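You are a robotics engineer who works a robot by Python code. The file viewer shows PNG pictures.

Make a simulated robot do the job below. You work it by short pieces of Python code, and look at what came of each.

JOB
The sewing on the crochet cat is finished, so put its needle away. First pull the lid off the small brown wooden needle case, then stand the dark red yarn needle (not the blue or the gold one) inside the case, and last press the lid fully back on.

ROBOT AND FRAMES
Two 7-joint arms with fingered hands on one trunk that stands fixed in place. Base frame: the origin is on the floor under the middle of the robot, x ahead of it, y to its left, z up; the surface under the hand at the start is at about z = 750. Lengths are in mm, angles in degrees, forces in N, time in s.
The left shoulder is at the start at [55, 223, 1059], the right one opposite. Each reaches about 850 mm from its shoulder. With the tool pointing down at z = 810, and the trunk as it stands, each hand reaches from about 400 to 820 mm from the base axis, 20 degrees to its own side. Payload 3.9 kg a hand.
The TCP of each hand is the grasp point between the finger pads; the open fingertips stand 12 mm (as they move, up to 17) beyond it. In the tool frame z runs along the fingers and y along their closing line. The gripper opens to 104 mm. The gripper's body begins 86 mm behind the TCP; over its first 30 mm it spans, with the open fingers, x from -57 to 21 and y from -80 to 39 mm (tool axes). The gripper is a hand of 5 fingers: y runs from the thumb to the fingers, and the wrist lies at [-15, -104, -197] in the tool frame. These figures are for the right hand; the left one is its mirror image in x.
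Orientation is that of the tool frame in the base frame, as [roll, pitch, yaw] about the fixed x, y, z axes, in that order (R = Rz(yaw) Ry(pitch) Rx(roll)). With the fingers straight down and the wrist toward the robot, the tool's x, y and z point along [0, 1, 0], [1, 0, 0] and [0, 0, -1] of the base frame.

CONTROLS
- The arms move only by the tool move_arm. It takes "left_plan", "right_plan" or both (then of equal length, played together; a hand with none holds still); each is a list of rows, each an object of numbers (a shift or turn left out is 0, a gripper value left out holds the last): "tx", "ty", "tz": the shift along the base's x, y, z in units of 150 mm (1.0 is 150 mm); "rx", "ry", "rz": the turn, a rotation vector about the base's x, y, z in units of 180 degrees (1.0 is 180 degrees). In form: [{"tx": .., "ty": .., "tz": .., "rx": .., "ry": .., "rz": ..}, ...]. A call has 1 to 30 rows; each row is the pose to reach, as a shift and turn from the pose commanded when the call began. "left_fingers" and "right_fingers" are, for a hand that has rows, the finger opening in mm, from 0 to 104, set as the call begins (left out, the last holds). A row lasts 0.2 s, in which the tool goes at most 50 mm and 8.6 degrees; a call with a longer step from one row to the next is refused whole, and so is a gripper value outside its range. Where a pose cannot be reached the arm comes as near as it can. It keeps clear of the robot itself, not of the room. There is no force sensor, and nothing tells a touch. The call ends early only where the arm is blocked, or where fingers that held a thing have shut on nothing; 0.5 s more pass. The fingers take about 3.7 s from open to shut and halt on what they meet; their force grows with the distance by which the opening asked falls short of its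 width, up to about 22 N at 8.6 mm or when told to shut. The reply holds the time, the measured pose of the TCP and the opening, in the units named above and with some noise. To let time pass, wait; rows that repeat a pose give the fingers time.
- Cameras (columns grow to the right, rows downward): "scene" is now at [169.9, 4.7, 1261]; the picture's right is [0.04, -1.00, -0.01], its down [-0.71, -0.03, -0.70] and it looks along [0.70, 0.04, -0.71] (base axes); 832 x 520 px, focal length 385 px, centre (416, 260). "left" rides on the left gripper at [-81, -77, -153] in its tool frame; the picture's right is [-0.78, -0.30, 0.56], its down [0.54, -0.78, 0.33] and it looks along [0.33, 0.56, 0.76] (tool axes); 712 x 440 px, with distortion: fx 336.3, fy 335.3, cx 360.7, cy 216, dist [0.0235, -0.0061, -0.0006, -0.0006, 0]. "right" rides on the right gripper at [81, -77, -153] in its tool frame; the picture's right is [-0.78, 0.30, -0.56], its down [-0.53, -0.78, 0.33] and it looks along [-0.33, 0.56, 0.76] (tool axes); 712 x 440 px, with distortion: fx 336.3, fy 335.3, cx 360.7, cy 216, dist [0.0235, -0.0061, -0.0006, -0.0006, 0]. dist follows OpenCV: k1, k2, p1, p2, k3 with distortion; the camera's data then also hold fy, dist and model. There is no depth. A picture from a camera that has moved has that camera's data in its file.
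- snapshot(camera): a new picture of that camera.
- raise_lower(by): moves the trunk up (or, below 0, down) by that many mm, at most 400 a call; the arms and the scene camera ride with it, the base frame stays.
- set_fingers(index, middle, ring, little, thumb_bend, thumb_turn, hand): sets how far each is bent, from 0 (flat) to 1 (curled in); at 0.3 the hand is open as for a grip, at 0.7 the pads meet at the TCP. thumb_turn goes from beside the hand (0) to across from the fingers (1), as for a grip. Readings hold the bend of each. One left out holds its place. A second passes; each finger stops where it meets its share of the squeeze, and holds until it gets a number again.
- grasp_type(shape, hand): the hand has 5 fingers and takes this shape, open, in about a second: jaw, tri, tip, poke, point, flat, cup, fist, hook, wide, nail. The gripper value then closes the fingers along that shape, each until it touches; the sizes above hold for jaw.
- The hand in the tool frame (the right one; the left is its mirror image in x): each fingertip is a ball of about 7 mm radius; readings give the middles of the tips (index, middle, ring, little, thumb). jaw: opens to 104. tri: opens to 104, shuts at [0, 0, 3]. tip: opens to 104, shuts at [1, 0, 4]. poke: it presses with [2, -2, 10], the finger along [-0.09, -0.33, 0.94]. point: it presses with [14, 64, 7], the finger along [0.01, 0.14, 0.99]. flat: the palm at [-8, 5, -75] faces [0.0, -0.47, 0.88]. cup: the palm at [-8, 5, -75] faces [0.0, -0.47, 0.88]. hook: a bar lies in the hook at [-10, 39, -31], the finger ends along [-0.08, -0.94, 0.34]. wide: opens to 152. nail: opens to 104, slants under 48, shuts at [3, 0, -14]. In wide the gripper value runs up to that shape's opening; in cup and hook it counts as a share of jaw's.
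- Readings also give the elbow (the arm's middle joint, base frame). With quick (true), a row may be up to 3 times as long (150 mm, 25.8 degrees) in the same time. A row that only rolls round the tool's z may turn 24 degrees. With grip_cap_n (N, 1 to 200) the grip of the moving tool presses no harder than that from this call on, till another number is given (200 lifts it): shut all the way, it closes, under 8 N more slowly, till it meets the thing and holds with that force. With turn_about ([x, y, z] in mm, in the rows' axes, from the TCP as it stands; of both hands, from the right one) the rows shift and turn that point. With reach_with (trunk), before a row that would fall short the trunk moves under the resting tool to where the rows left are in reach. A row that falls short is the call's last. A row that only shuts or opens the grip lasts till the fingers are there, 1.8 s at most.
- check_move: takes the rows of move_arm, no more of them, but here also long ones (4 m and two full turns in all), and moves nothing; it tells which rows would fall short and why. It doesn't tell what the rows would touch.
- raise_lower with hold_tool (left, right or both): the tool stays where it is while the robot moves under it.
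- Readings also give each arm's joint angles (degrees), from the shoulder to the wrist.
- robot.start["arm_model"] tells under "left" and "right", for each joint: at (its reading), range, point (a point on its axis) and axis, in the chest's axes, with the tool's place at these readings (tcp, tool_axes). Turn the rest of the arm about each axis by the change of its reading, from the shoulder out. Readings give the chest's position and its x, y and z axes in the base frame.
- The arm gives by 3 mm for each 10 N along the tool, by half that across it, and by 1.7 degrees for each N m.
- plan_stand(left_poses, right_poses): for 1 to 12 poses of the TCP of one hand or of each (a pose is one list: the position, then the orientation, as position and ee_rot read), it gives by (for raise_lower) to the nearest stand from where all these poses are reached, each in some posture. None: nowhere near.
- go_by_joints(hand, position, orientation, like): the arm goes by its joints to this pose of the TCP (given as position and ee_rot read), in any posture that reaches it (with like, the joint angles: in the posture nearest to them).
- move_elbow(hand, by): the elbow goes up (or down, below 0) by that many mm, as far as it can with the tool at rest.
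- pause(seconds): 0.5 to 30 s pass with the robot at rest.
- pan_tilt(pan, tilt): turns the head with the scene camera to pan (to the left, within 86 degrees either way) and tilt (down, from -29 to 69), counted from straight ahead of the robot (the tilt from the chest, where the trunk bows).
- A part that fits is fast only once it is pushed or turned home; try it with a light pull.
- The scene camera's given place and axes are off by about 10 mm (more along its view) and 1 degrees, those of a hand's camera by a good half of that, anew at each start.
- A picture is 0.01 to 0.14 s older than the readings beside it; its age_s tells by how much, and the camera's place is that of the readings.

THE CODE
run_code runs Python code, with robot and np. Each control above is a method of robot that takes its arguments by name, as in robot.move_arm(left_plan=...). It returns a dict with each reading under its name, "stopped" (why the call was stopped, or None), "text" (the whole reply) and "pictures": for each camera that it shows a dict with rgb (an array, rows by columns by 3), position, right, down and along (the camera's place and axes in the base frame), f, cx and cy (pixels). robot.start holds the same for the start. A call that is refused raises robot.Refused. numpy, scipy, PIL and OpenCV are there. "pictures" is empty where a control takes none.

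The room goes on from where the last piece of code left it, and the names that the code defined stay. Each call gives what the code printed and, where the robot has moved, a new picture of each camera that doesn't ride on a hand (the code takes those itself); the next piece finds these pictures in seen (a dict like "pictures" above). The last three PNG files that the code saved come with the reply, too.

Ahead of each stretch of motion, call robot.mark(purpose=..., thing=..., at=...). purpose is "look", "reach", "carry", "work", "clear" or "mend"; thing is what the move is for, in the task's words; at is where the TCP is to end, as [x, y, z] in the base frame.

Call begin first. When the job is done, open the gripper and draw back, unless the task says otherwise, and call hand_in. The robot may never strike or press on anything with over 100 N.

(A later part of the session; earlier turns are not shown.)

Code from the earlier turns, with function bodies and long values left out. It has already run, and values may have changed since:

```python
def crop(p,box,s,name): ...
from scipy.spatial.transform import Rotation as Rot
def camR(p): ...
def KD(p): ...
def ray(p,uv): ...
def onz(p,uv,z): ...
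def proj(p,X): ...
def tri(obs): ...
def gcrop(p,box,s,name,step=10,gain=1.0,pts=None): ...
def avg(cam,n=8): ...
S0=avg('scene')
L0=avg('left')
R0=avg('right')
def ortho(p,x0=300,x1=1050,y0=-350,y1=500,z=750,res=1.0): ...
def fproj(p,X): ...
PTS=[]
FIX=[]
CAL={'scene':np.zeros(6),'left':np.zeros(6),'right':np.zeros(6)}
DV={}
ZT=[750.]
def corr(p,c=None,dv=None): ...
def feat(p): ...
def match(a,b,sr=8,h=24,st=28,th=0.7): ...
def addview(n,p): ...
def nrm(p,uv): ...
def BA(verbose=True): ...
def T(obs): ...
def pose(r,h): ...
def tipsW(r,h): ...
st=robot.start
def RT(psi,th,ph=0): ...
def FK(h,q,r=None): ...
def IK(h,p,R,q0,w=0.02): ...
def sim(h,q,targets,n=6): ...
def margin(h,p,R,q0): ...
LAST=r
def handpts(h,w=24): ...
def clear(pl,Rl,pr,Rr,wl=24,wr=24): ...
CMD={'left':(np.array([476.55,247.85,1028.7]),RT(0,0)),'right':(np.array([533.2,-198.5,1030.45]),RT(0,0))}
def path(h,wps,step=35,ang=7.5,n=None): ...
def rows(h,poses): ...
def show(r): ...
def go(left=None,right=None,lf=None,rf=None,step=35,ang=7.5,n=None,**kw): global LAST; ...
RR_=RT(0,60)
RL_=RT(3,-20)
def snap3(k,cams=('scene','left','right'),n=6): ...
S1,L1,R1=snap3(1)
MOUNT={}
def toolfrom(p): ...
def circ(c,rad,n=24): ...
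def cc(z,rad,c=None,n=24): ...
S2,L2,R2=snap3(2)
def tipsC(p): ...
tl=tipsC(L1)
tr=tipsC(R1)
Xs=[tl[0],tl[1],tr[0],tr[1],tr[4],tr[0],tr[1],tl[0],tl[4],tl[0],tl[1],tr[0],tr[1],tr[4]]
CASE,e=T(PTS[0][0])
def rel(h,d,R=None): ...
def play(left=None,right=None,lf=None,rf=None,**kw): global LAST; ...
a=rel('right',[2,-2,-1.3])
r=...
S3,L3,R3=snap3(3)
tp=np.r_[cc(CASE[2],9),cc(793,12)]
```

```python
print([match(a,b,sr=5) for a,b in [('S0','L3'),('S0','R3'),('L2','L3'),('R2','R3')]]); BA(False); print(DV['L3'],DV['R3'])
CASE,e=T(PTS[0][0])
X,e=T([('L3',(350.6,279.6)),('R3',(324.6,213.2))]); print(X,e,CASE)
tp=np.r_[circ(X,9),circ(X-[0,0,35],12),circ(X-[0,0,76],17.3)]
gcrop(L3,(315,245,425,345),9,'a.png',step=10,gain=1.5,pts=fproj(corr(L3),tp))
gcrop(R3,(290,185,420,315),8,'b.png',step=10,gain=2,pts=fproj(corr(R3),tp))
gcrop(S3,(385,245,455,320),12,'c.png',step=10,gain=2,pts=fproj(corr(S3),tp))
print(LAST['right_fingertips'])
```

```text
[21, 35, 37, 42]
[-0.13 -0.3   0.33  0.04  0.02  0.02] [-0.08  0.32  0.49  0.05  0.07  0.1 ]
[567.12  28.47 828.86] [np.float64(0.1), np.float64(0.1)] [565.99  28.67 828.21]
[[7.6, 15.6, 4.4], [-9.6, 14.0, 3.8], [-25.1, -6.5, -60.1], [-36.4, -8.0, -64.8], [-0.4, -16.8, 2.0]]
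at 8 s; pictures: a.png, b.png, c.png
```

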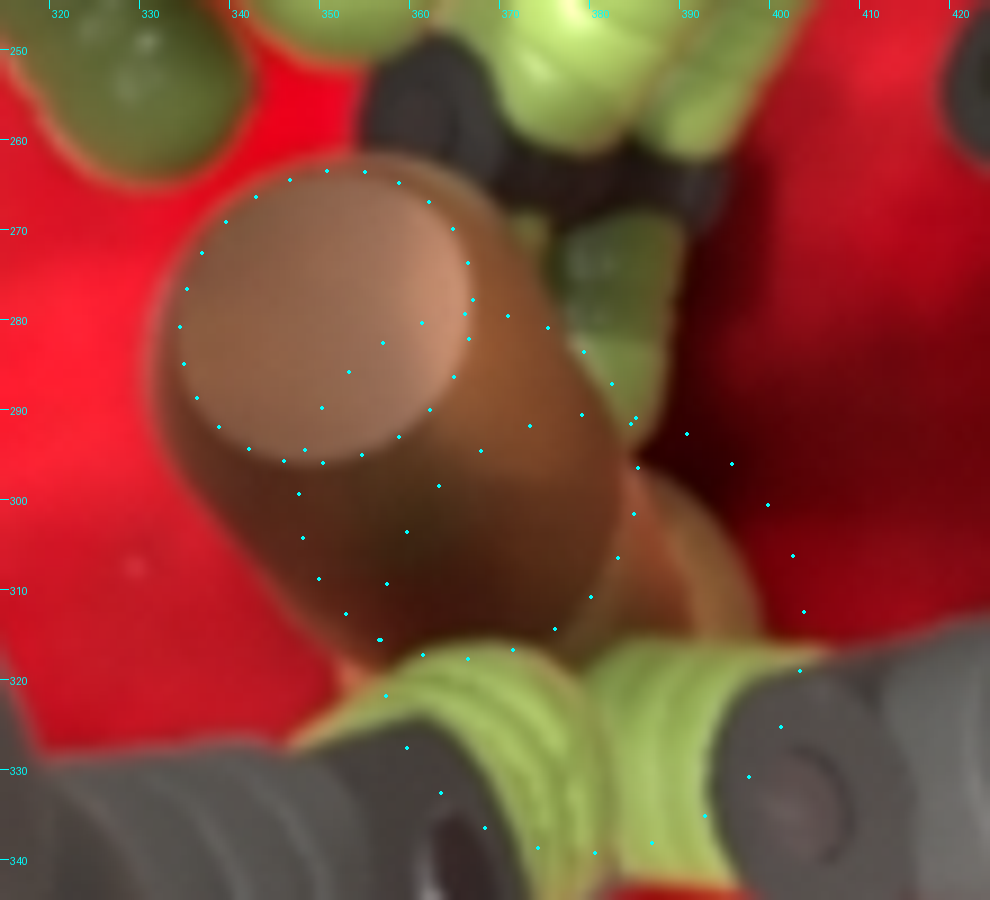

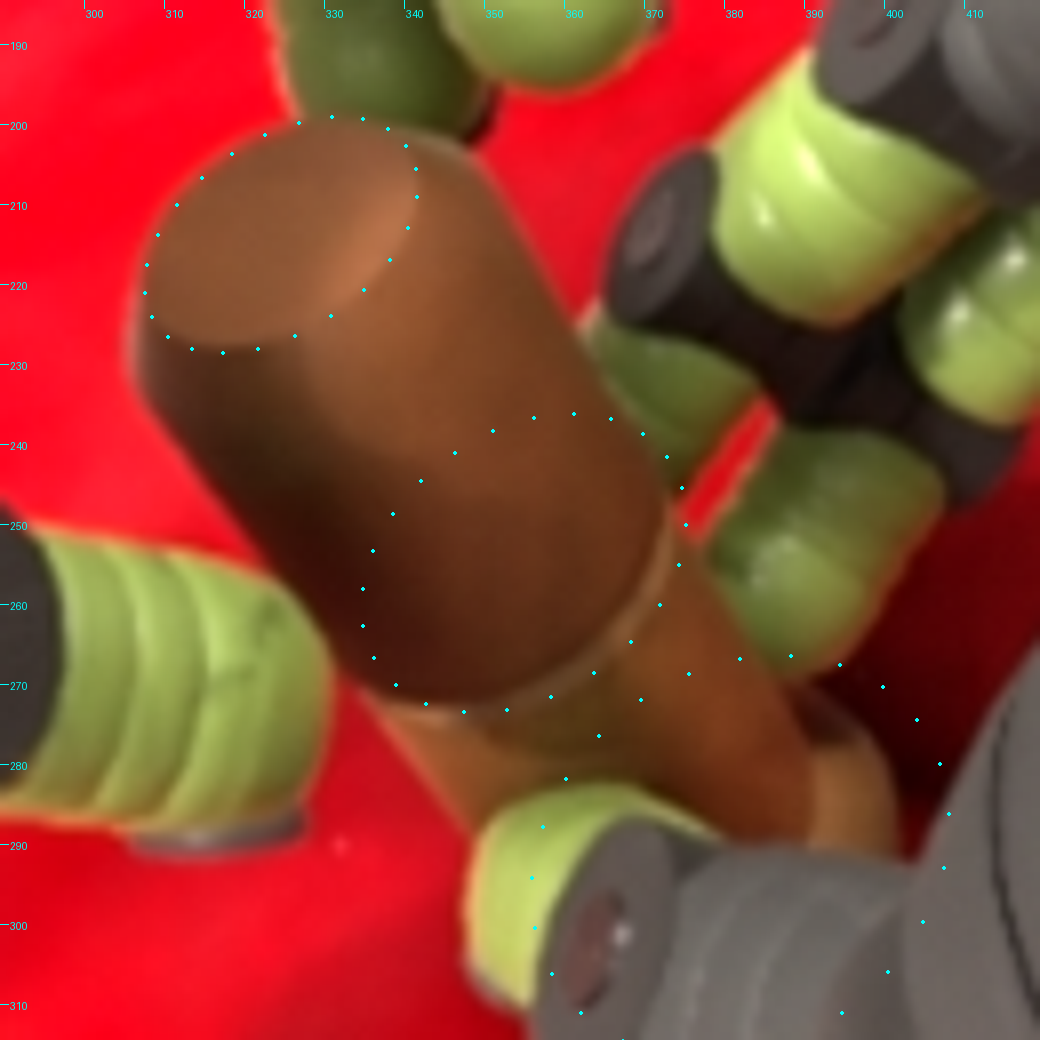

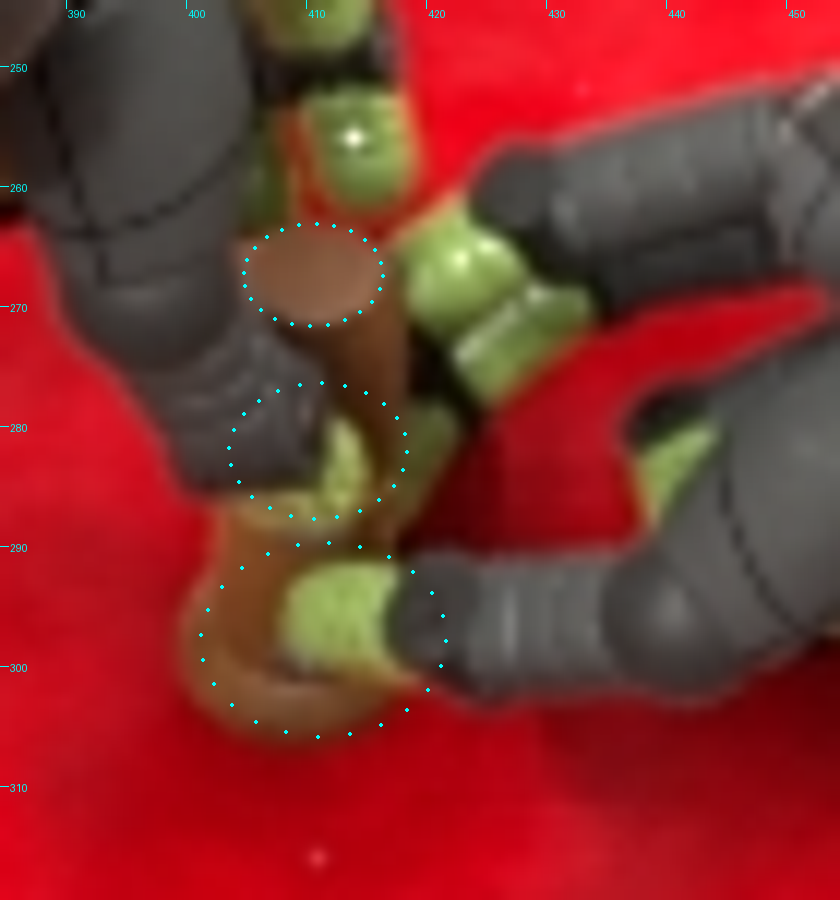

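```python
def about(h,pt_rel,rv_deg,shift=(0,0,0)):
    p,R=CMD[h]; Q=Rot.from_rotvec(np.radians(rv_deg)).as_matrix(); d=np.array(pt_rel,float)
    return (p+d-Q@d+np.array(shift,float),Q@R)
robot.mark(purpose='reach',thing='lid of the needle case',at=[567,30,820.5])
a=about('right',[0,4.5,37],[-2.4,-0.8,0],[0,0,-0.5]); b=rel('left',[1,0,-1.2])
r=play(right=[a]*5,left=[b]*5,lf=0)
S4,L4,R4=snap3(4)
print(tipsC(R4)[[0,1,4]],tipsC(L4)[[0,1,4]],toolfrom(R4)[0],toolfrom(L4)[0])
tp=np.r_[circ(X,9),circ(X-[0,0,35],12),circ(X-[0,0,76],17.3)]
gcrop(L4,(305,235,425,345),8,'a.png',step=10,gain=1.5,pts=fproj(corr(L4),tp))
gcrop(R4,(280,175,420,315),7,'b.png',step=10,gain=2,pts=fproj(corr(R4),tp))
gcrop(S4,(385,245,455,320),10,'c.png',step=10,gain=2,pts=fproj(corr(S4),tp))
```

```text
t 10.0 stopped None chest [16.7, -0.7, 1063.0]
left [569.   30.1 820.1] dp [-1.5  1.1  0.3] dR [-0.1  -0.01 -0.2 ] w 16.7 q [65.5, 26.2, -56.7, 103.2, 36.5, -78.8, 70.1]
right [567.   21.1 779.6] dp [-0.52 -0.35  2.68] dR [ 0.31 -0.16 -0.04] w 17.0 q [48.3, 29.5, -53.0, 96.4, -133.5, 33.2, -109.8]
["left joints allow a turn about the tool's z of: [200.0, -130.0]", "right joints allow a turn about the tool's z of: [160.0, -20.0]"]
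[[583.37  29.71 785.83]
 [581.64  19.94 771.38]
 [551.08  23.4  779.74]] [[582.15  21.75 819.14]
 [582.74  38.58 813.77]
 [548.95  29.28 817.9 ]] [567.86  21.93 781.45] [568.8   30.91 820.6 ]
at 10 s; pictures: scene, a.png, b.png, c.png
```

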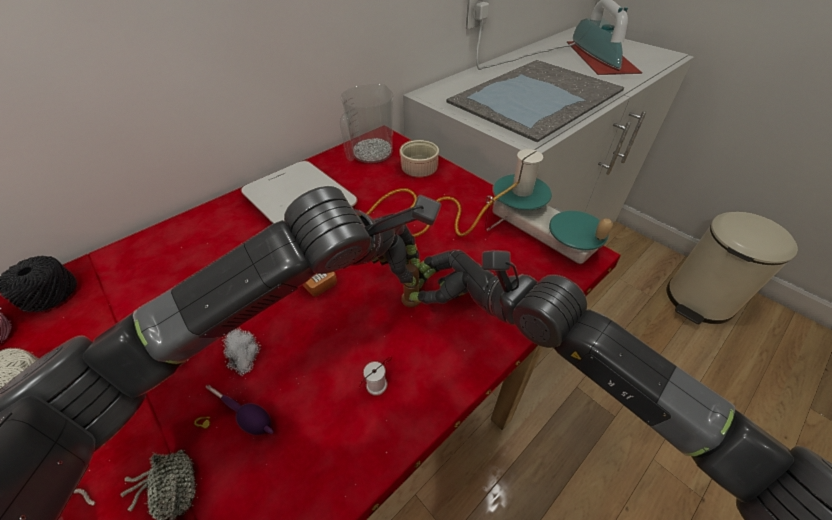

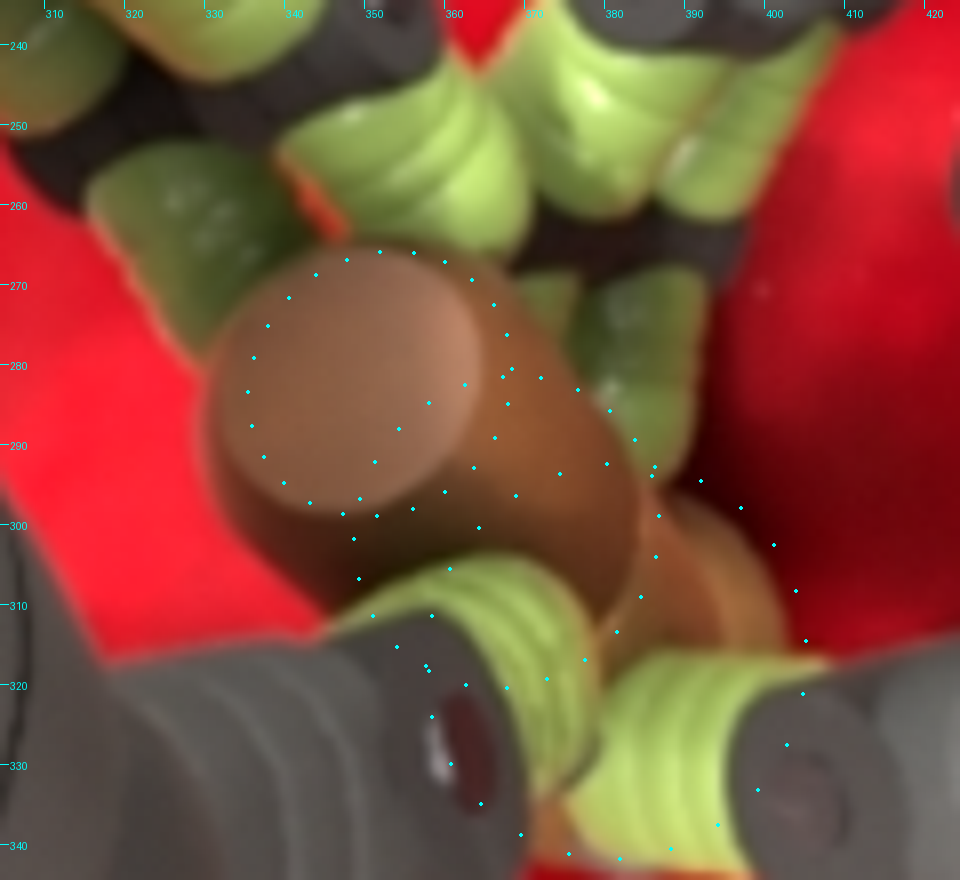

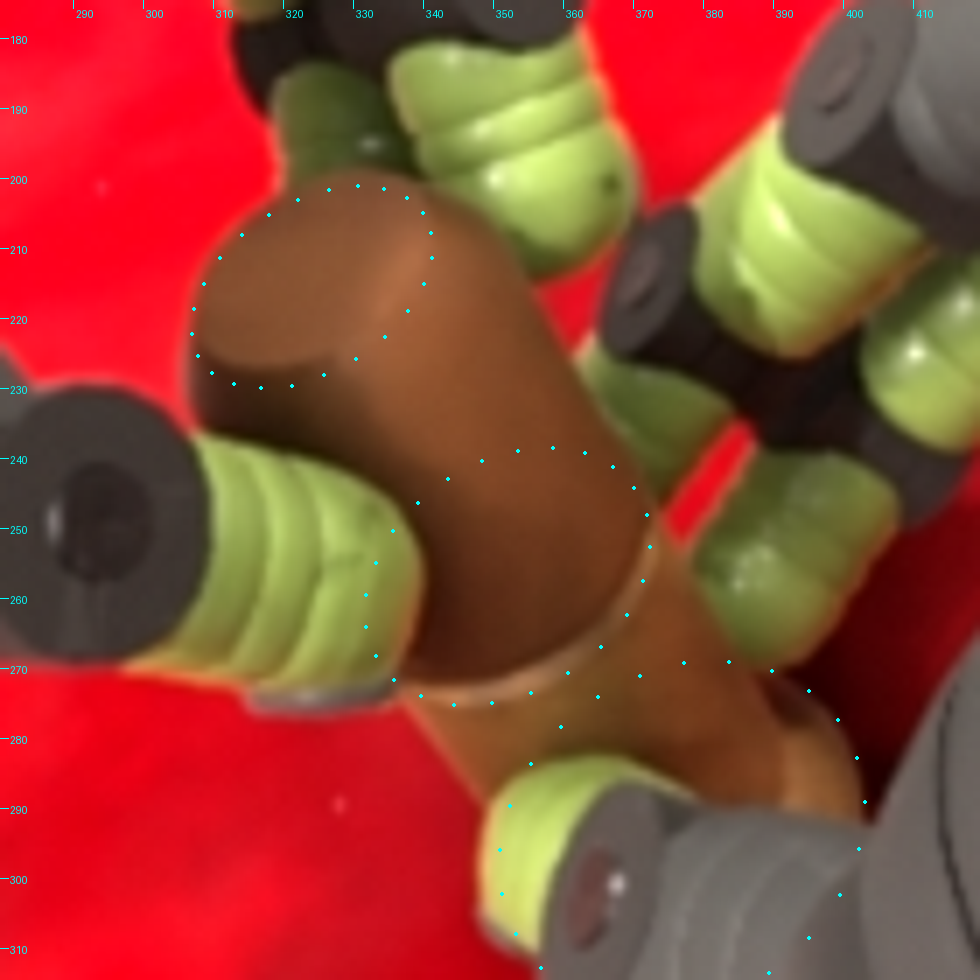

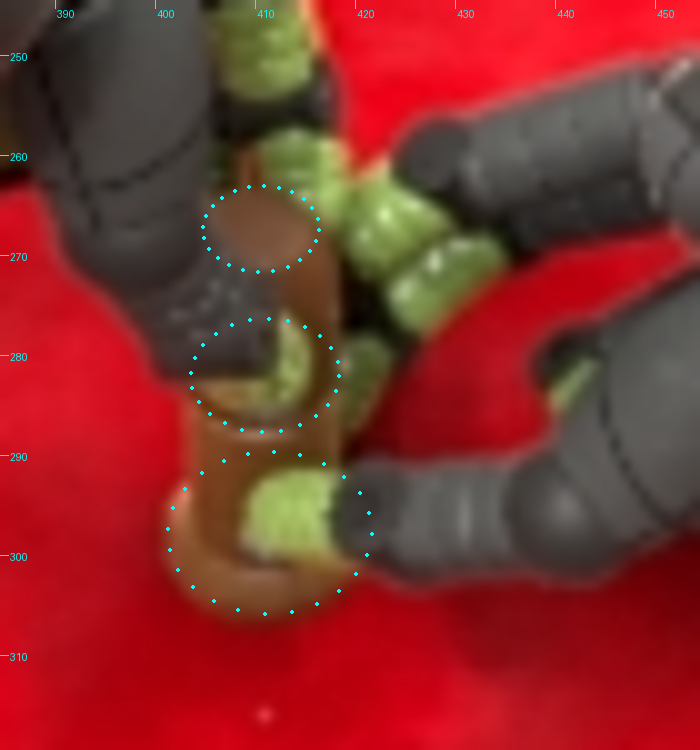

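```python
LID_HOME_CMD=CMD['left']; CASE_HOLD_CMD=CMD['right']
robot.mark(purpose='work',thing='pull the lid off the needle case',at=[569,30,856])
r=play(left=[rel('left',(0,0,z)) for z in [2,5,8,12,16,21,27,32,36]])
S5,L5,R5=snap3(5)
print(tipsC(R5)[[0,1,4]],tipsC(L5)[[0,1,4]],toolfrom(R5)[0],toolfrom(L5)[0])
gcrop(L5,(305,235,445,375),7,'a.png',step=10,gain=1.5)
gcrop(R5,(230,110,430,315),5,'b.png',step=10,gain=2)
gcrop(S5,(380,230,455,320),10,'c.png',step=10,gain=2)
```

```text
t 12.4 stopped None chest [16.7, -0.7, 1063.2]
left [567.8  31.6 856.3] dp [-2.7  2.6  0.5] dR [-0.1   0.09 -0.13] w 16.9 q [69.6, 26.0, -55.4, 104.0, 40.1, -82.6, 70.2]
right [567.   21.1 779.5] dp [-0.52 -0.35  2.58] dR [ 0.31 -0.05 -0.07] w 16.6 q [48.3, 29.5, -53.1, 96.3, -133.5, 33.1, -109.8]
["left joints allow a turn about the tool's z of: [200.0, -130.0]"]
[[583.4   29.73 785.7 ]
 [581.66  19.97 771.25]
 [551.1   23.42 779.62]] [[579.77  21.85 855.94]
 [580.19  38.88 847.94]
 [548.37  28.76 853.03]] [567.88  21.96 781.32] [567.68  31.16 855.12]
at 12 s; pictures: scene, a.png, b.png, c.png
```

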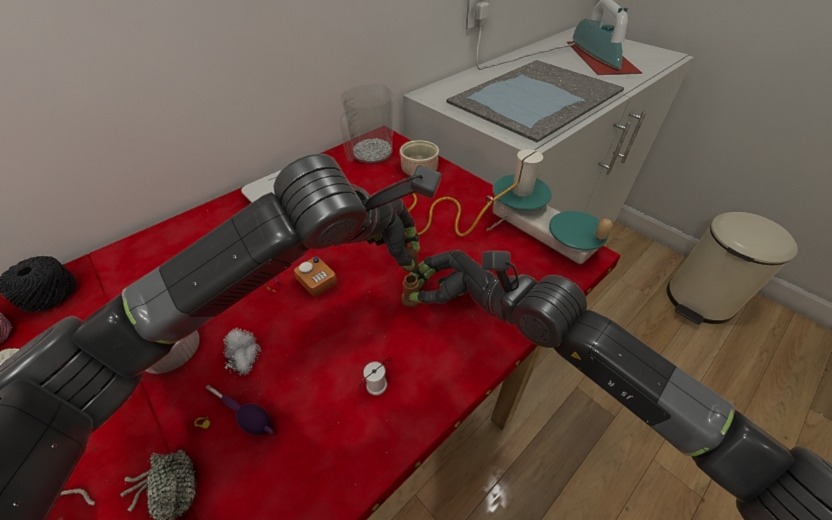

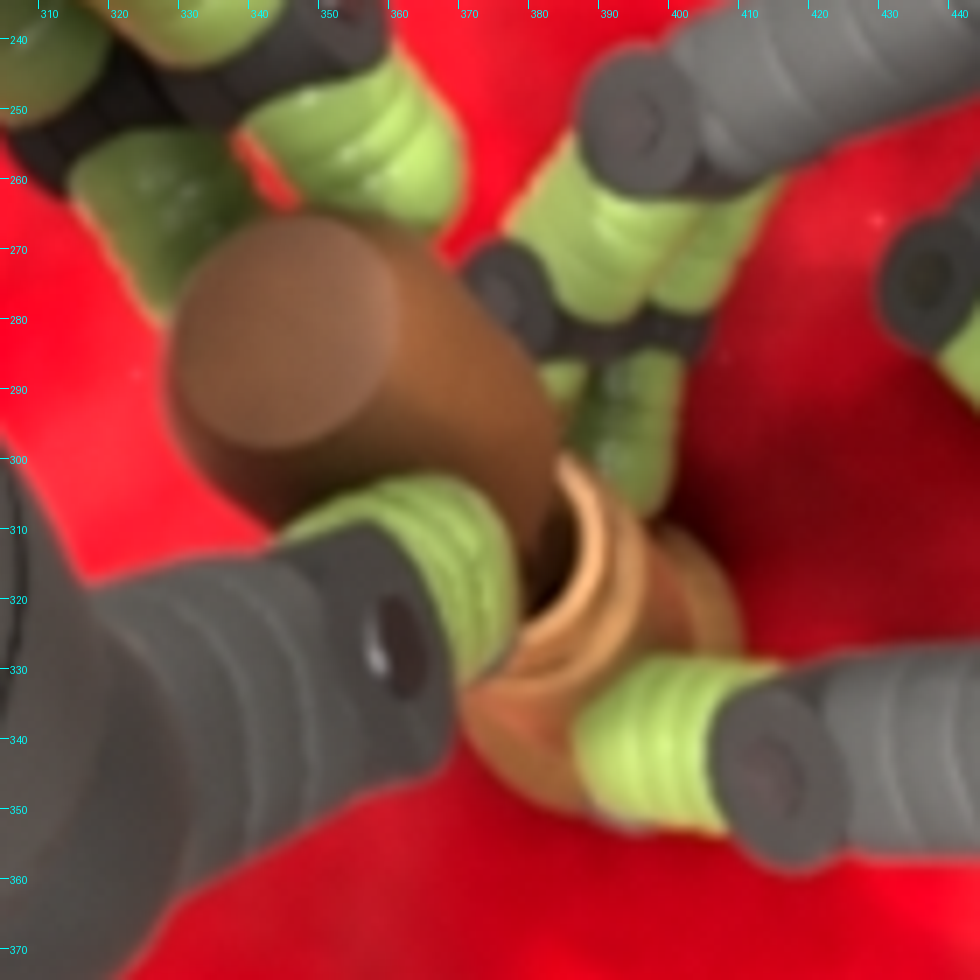

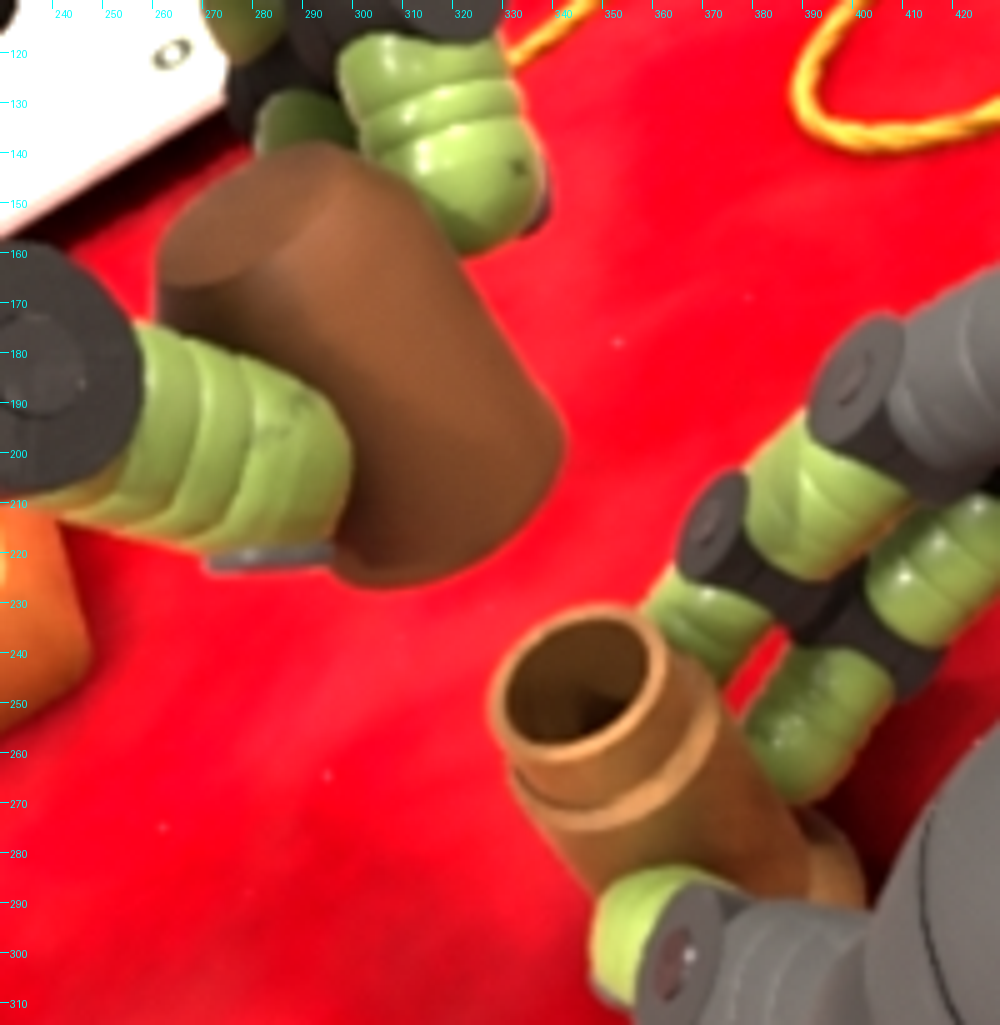

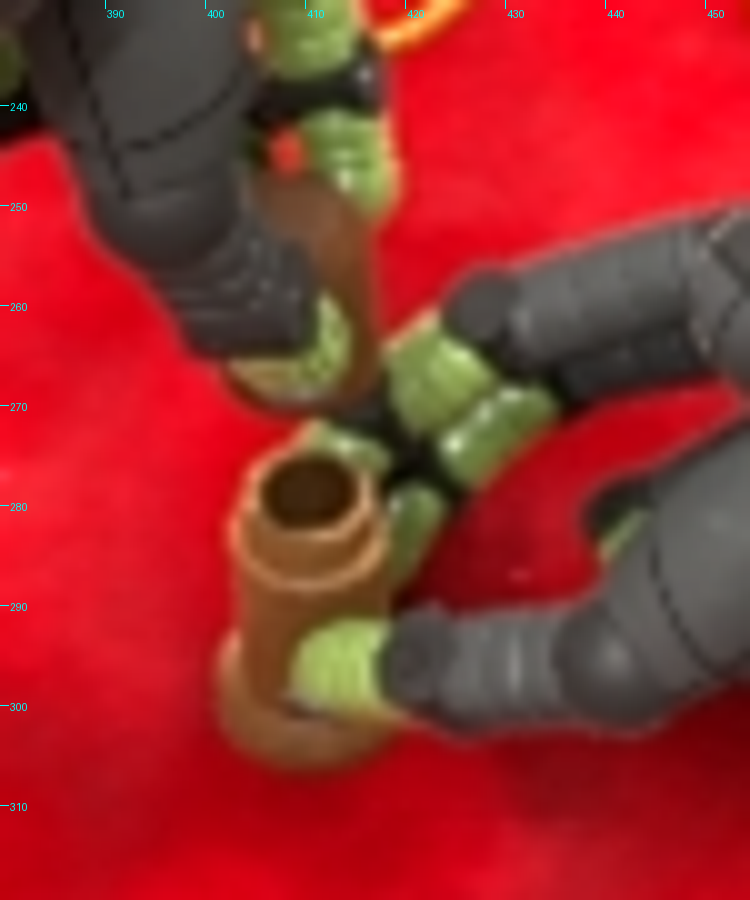

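```python
robot.mark(purpose='clear',thing='needle case (lid is carried aside in the left hand)',at=[567,21,779])
r=play(left=path('left',[([545,150,856],RL_)],n=5),right=[rel('right',(0,0,-0.7))]*5,rf=44)
print(r['right_fingertips'])
robot.mark(purpose='reach',thing='dark red yarn needle',at=[462,20,836])
RN=RT(45,45)
r=go(right=[([567,-15,800],RR_),([545,-28,832],RT(10,57)),([462,20,836],RN)],step=25)
r=robot.grasp_type(shape='tip',hand='right'); LAST=r; show(r); print(r['right_fingertips'])
S6,L6,R6=snap3(6,n=12)
crop(L6,(0,0,712,440),2,'b.png');crop(R6,(0,0,712,440),2,'c.png')
```

```text
t 14.6 stopped None chest [16.4, -0.1, 1063.1]
left [541.6 151.1 856. ] dp [-3.4  1.1  0. ] dR [-0.1   0.09 -0.13] w 16.9 q [63.1, 46.0, -47.7, 114.0, 50.4, -76.9, 63.1]
right [566.1  22.5 778.7] dp [-1.42  1.05  2.48] dR [ 0.21  0.   -0.08] w 44.3 q [48.2, 29.4, -53.1, 96.2, -133.5, 33.0, -109.9]
["left joints allow a turn about the tool's z of: [210.0, -120.0]", "right joints allow a turn about the tool's z of: [160.0, -20.0]"]
[[8.5, 28.9, 4.1], [-9.3, 28.7, 3.8], [-24.8, -7.4, -55.6], [-35.7, -8.1, -62.4], [0.2, -30.4, 2.9]]
t 17.2 stopped None chest [16.6, -0.1, 1063.1]
left [541.5 151.4 855.8] dp [-3.5  1.4 -0.2] dR [-0.1  -0.01 -0.2 ] w 16.5 q [63.0, 46.1, -47.7, 114.0, 50.4, -76.9, 63.1]
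right [460.7  21.5 838.3] dp [-1.3  1.5  2.3] dR [0.16 0.26 0.17] w 44.6 q [65.9, 32.9, -59.7, 96.4, -82.1, 57.4, -162.9]
["right joints allow a turn about the tool's z of: [170.0, 0.0]"]
t 18.1 stopped None chest [16.5, -0.1, 1063.1]
left [541.5 151.6 855.7] dp [-3.5  1.6 -0.3] dR [-0.1  -0.01 -0.2 ] w 16.5 q [63.0, 46.1, -47.7, 114.0, 50.4, -76.9, 63.1]
right [460.2  21.7 838.3] dp [-1.8  1.7  2.3] dR [0.31 0.11 0.06] w 100.3 q [65.8, 33.0, -59.7, 96.5, -82.3, 57.3, -162.7]
[[-0.2, 53.6, 4.0], [-8.6, -3.7, -43.7], [-24.8, -7.4, -55.6], [-35.7, -8.1, -62.4], [-0.2, -58.4, 2.0]]
at 18 s; pictures: scene, b.png, c.png
```

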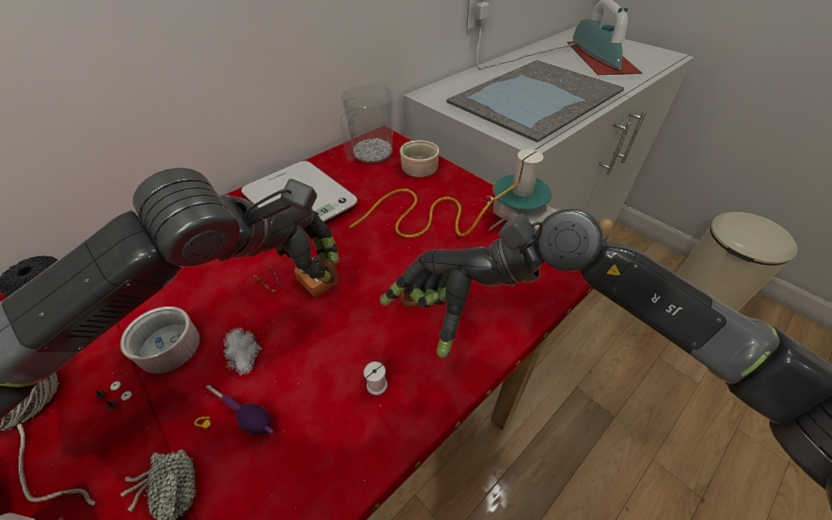

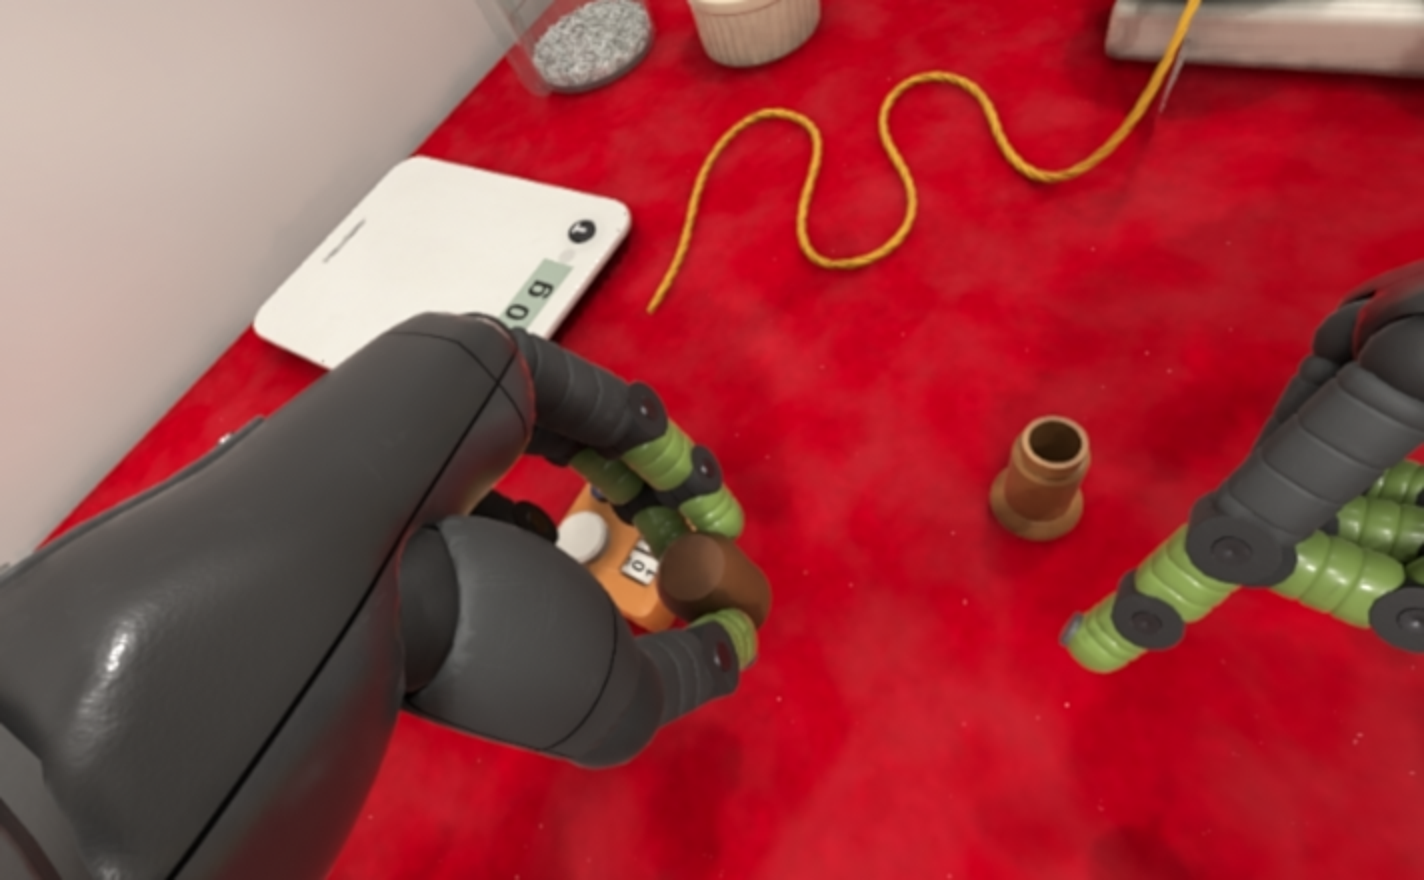

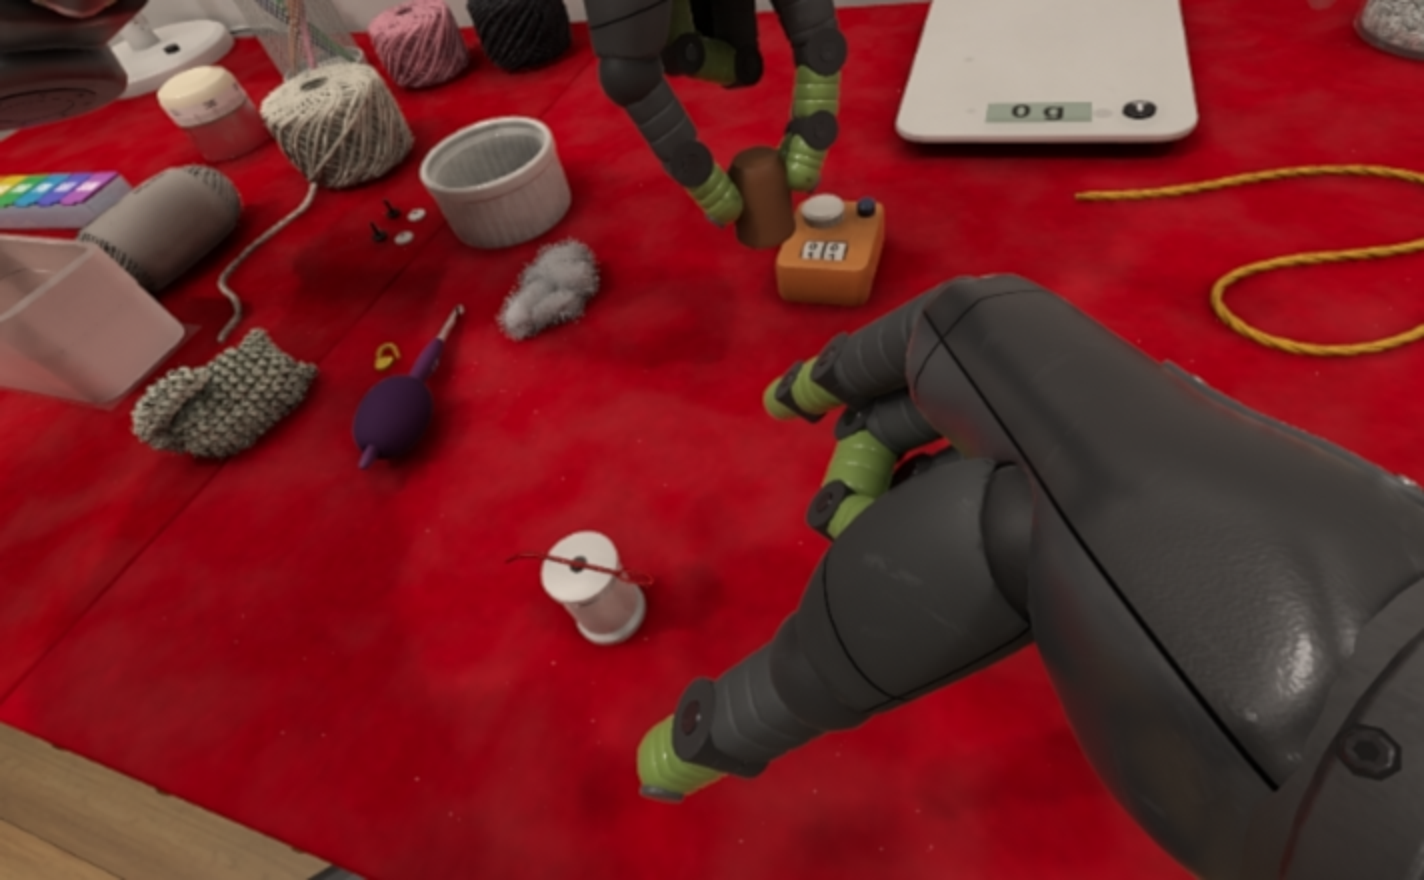

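```python
print([match(a,b,sr=5) for a,b in [('S0','L6'),('S0','R6'),('L0','R6'),('S0','S6'),('S6','R6'),('L6','R6'),('R1','R6')]]); BA(False); print(CAL,ZT,DV['L6'],DV['R6'])
gcrop(R6,(240,250,340,330),12,'a.png',step=10,gain=1.5)
gcrop(S6,(345,345,405,400),16,'b.png',step=5,gain=1.5)
gcrop(L6,(485,195,555,280),11,'c.png',step=10,gain=1.3)
```

```text
[44, 38, 32, 88, 43, 5, 19]
{'scene': array([  3.19,  -2.15, -11.09,  -1.22,   0.16,   0.33]), 'left': array([ 3.83, -5.48,  1.55, -0.65,  0.2 , -0.  ]), 'right': array([-4.24,  4.81, -3.39, -0.08, -0.27,  0.03])} [np.float64(750.2265375782787)] [-0.31  0.56 -0.37 -0.03 -0.11  0.03] [ 0.39  0.56  0.25 -0.1   0.02  0.02]
at 18 s; pictures: a.png, b.png, c.png
```

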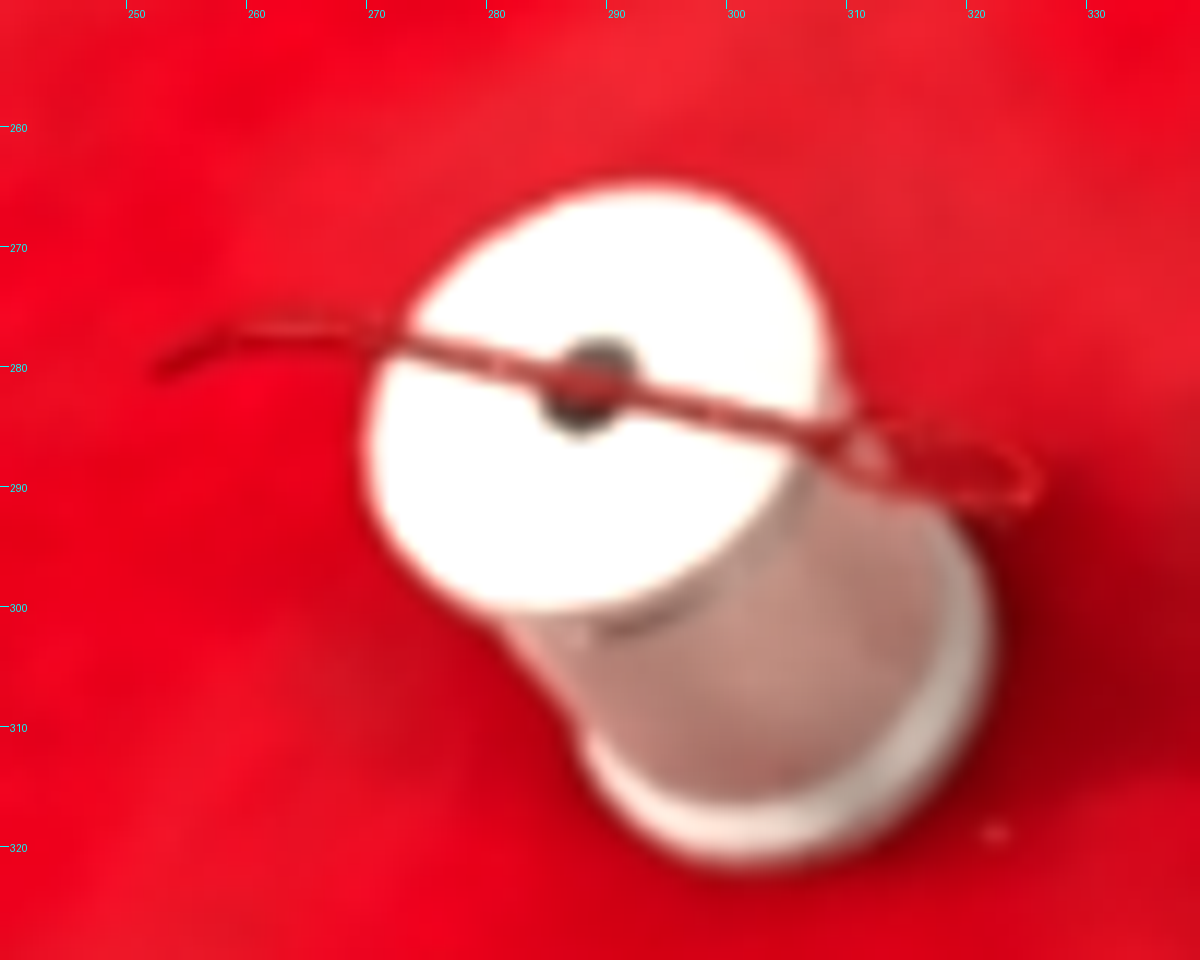

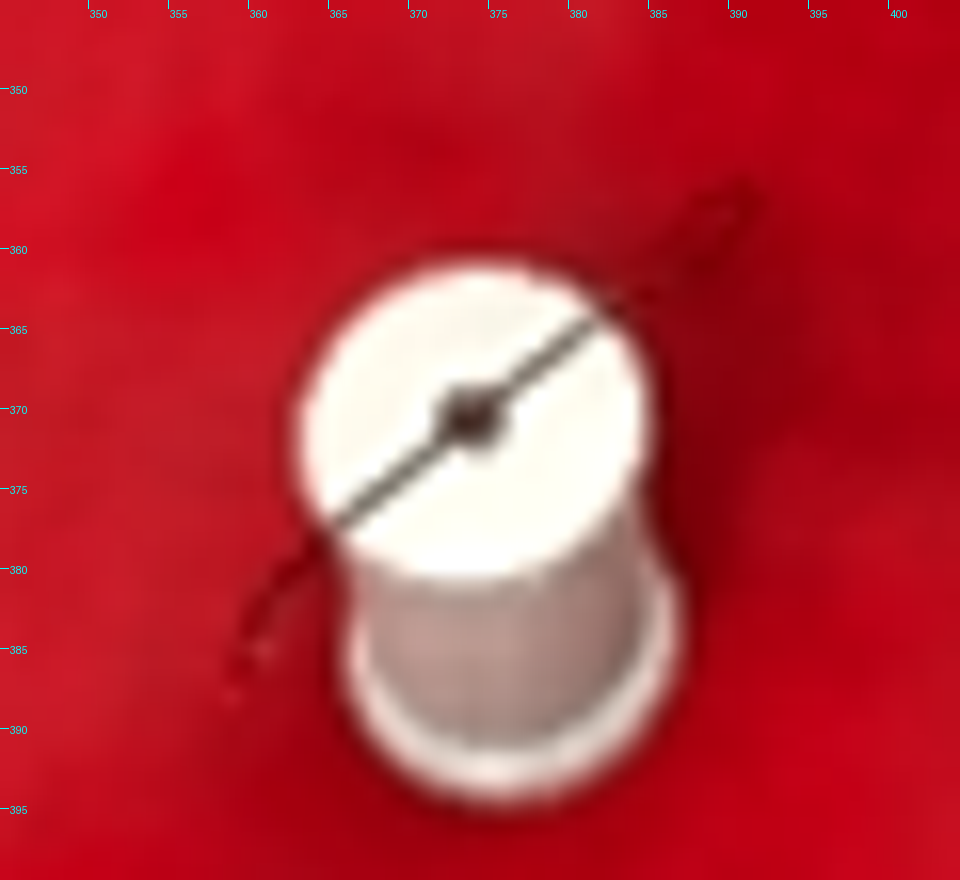

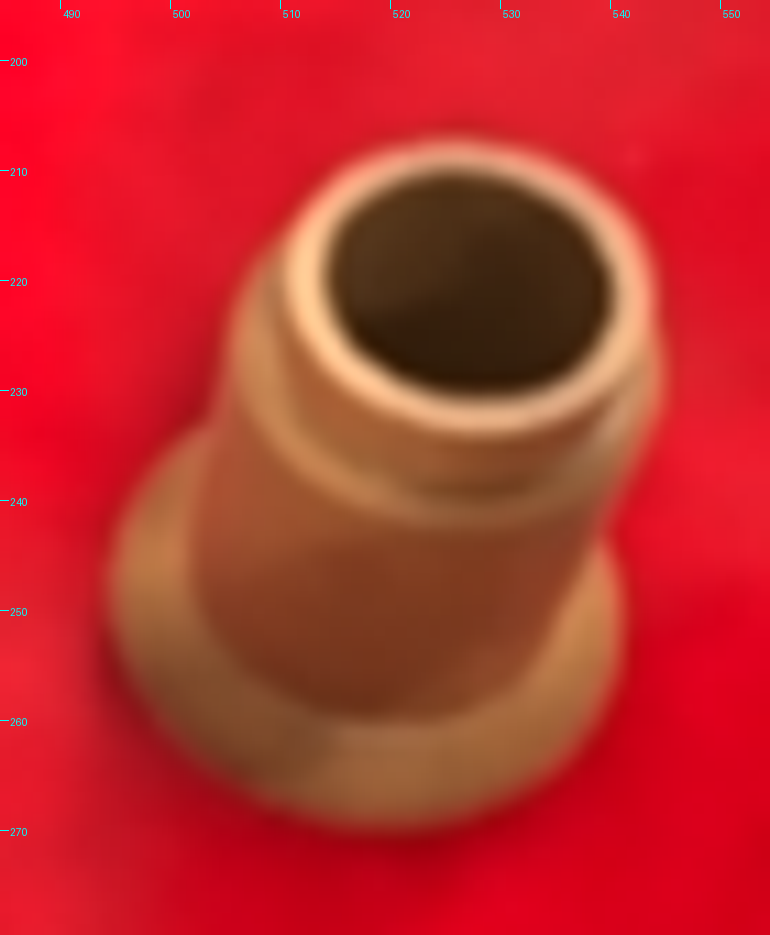

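```python
SP,e=T([('R6',(288.6,281.6)),('S6',(373.9,370.5))]); print('spool',SP,e)
print('eye end',T([('R6',(326,289.7)),('S6',(391.7,356.2))]),'tip',T([('R6',(252.3,280.8)),('S6',(359,387))]))
q=corr(R6); zn=SP[2]+0.5
N=np.array([onz(q,uv,zn) for uv in [(326,289.7),(308,286.3),(272.5,278),(259,277.5),(252.3,280.8)]]); print(N)
print(np.array([onz(corr(S6),uv,zn) for uv in [(391.7,356.2),(382,364.3),(365.3,377.5),(359,387)]]))
d=N[2]-N[0]; print(np.degrees(np.arctan2(d[1],d[0]))-90, np.linalg.norm(N-SP,axis=1))
for z in [801,803]: print(onz(corr(L6),(527.2,220.3),z))
M=onz(corr(L6),(527.2,220.3),802.5)
tp=np.r_[cc(802.5,7.7,M),cc(802.5,9.7,M),cc(793,12,M),cc(752,17.3,M)]
gcrop(L6,(485,195,555,280),11,'c.png',step=10,gain=1.3,pts=fproj(corr(L6),tp))
gcrop(R6,(240,250,340,330),12,'a.png',step=10,gain=1.1,pts=fproj(q,np.r_[circ(SP-[0,0,.5],14),cc(751,14,SP)]))
print(toolfrom(R6)[0],CMD['right'][0])
```

```text
spool [410.24  71.4  793.49] [np.float64(0.1), np.float64(0.1)]
eye end (array([431.56,  49.2 , 795.23]), [np.float64(0.0), np.float64(0.0)]) tip (array([386.34,  87.99, 793.1 ]), [np.float64(0.5), np.float64(0.5)])
[[431.56  49.95 793.99]
 [421.34  59.48 793.99]
 [400.58  80.52 793.99]
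 [391.63  86.72 793.99]
 [386.32  86.87 793.99]]
[[432.23  49.29 793.99]
 [419.56  61.46 793.99]
 [399.71  81.69 793.99]
 [386.27  88.19 793.99]]
45.38405362139753 [30.24 16.29 13.3  24.11 28.49]
[566.77  29.52 801.  ]
[565.92  30.3  803.  ]
[460.08  23.24 840.31] [462.  20. 836.]
at 18 s; pictures: c.png, a.png
```

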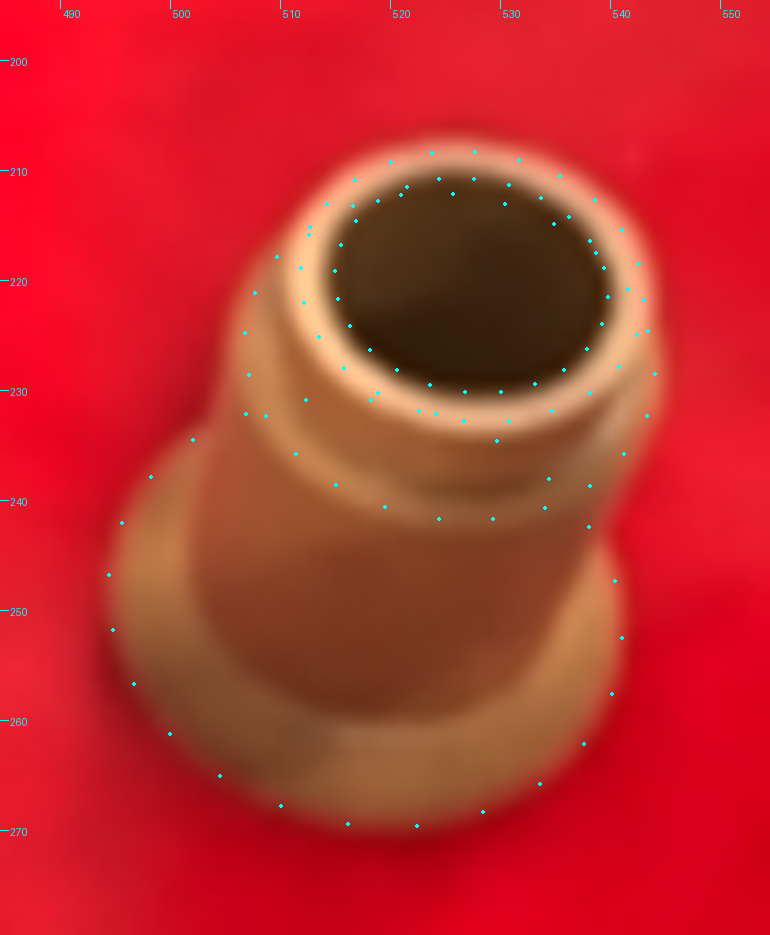

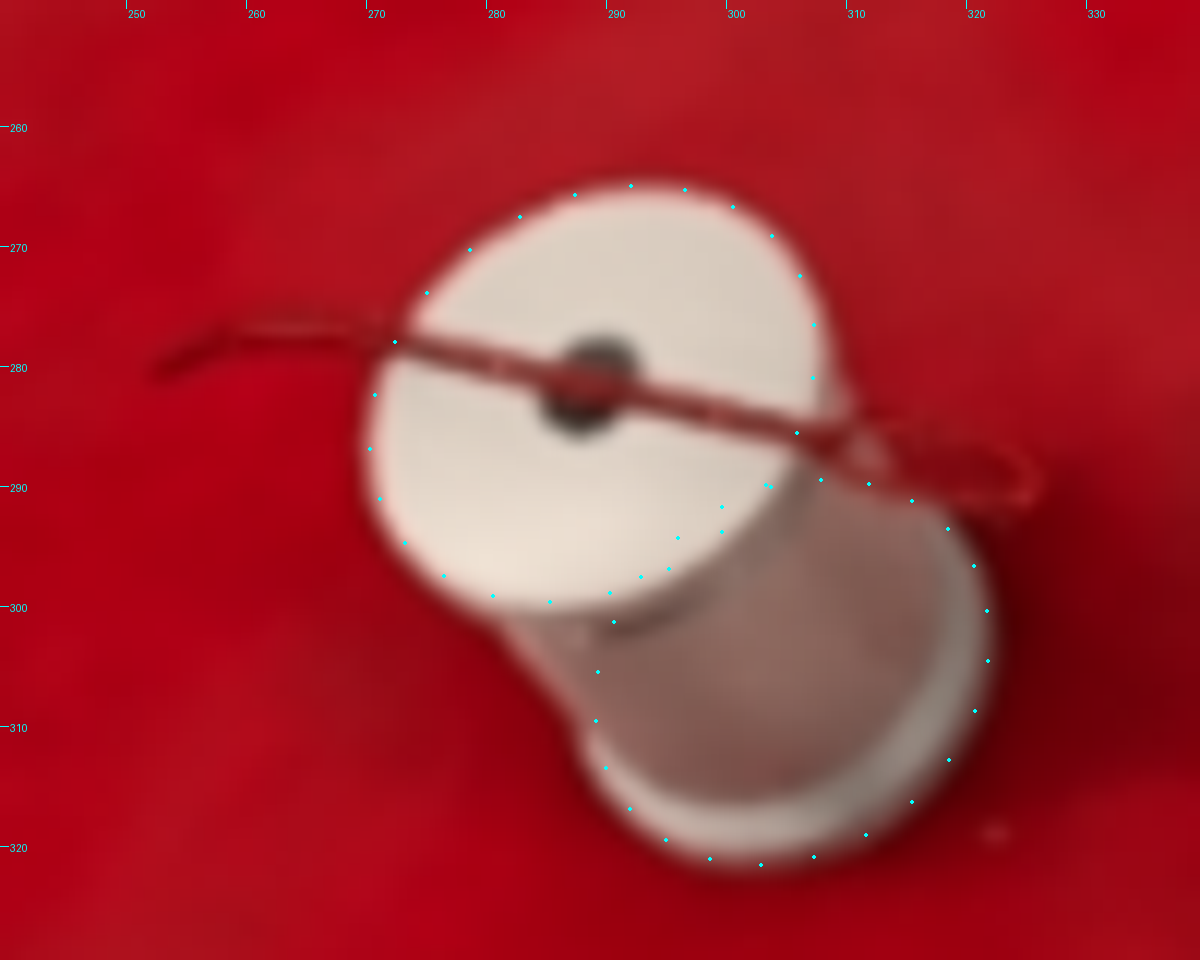

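```python
robot.mark(purpose='reach',thing='dark red yarn needle',at=[428.7,52.6,796.6])
r=go(right=[(np.array([428.7,52.6,796.6])-[-1.9,3.2,3.8],RN)],rf=18,n=14)
S7,R7=snap3(7,cams=('scene','right'),n=12)
print([match(a,b,sr=5) for a,b in [('S0','R7'),('R6','R7'),('S0','S7')]]); BA(False); print(DV['R7'])
print(toolfrom(R7)[0],tipsC(R7)[[0,4]],r['right_fingertips'])
tp=np.r_[tipsC(R7)[[0,4]],N]
gcrop(R7,(270,220,410,330),9,'a.png',step=10,gain=1.4,pts=fproj(corr(R7),tp))
gcrop(S7,(345,325,435,400),12,'b.png',step=5,gain=1.5,pts=fproj(corr(S7),tp))
```

```text
t 21.3 stopped None chest [16.4, 0.1, 1063.1]
left [540.6 152.4 856.8] dp [-4.4  2.4  0.8] dR [-0.2  -0.01 -0.2 ] w 16.7 q [63.0, 46.1, -47.7, 114.0, 50.4, -76.9, 63.1]
right [430.1  50.9 793.2] dp [-0.5  1.5  0.4] dR [0.31 0.11 0.06] w 19.6 q [61.0, 31.2, -63.5, 99.5, -89.1, 51.5, -160.0]
["right joints allow a turn about the tool's z of: [180.0, 0.0]"]
[54, 55, 82]
[-0.07 -0.1   0.05 -0.01  0.1   0.08]
[429.93  51.59 794.72] [[436.83  64.89 792.16]
 [416.57  40.48 792.37]] [[1.3, 14.3, 5.0], [-8.9, -3.4, -47.2], [-24.9, -7.5, -55.2], [-35.7, -8.1, -62.4], [-0.5, -17.3, 2.8]]
at 21 s; pictures: scene, a.png, b.png
```

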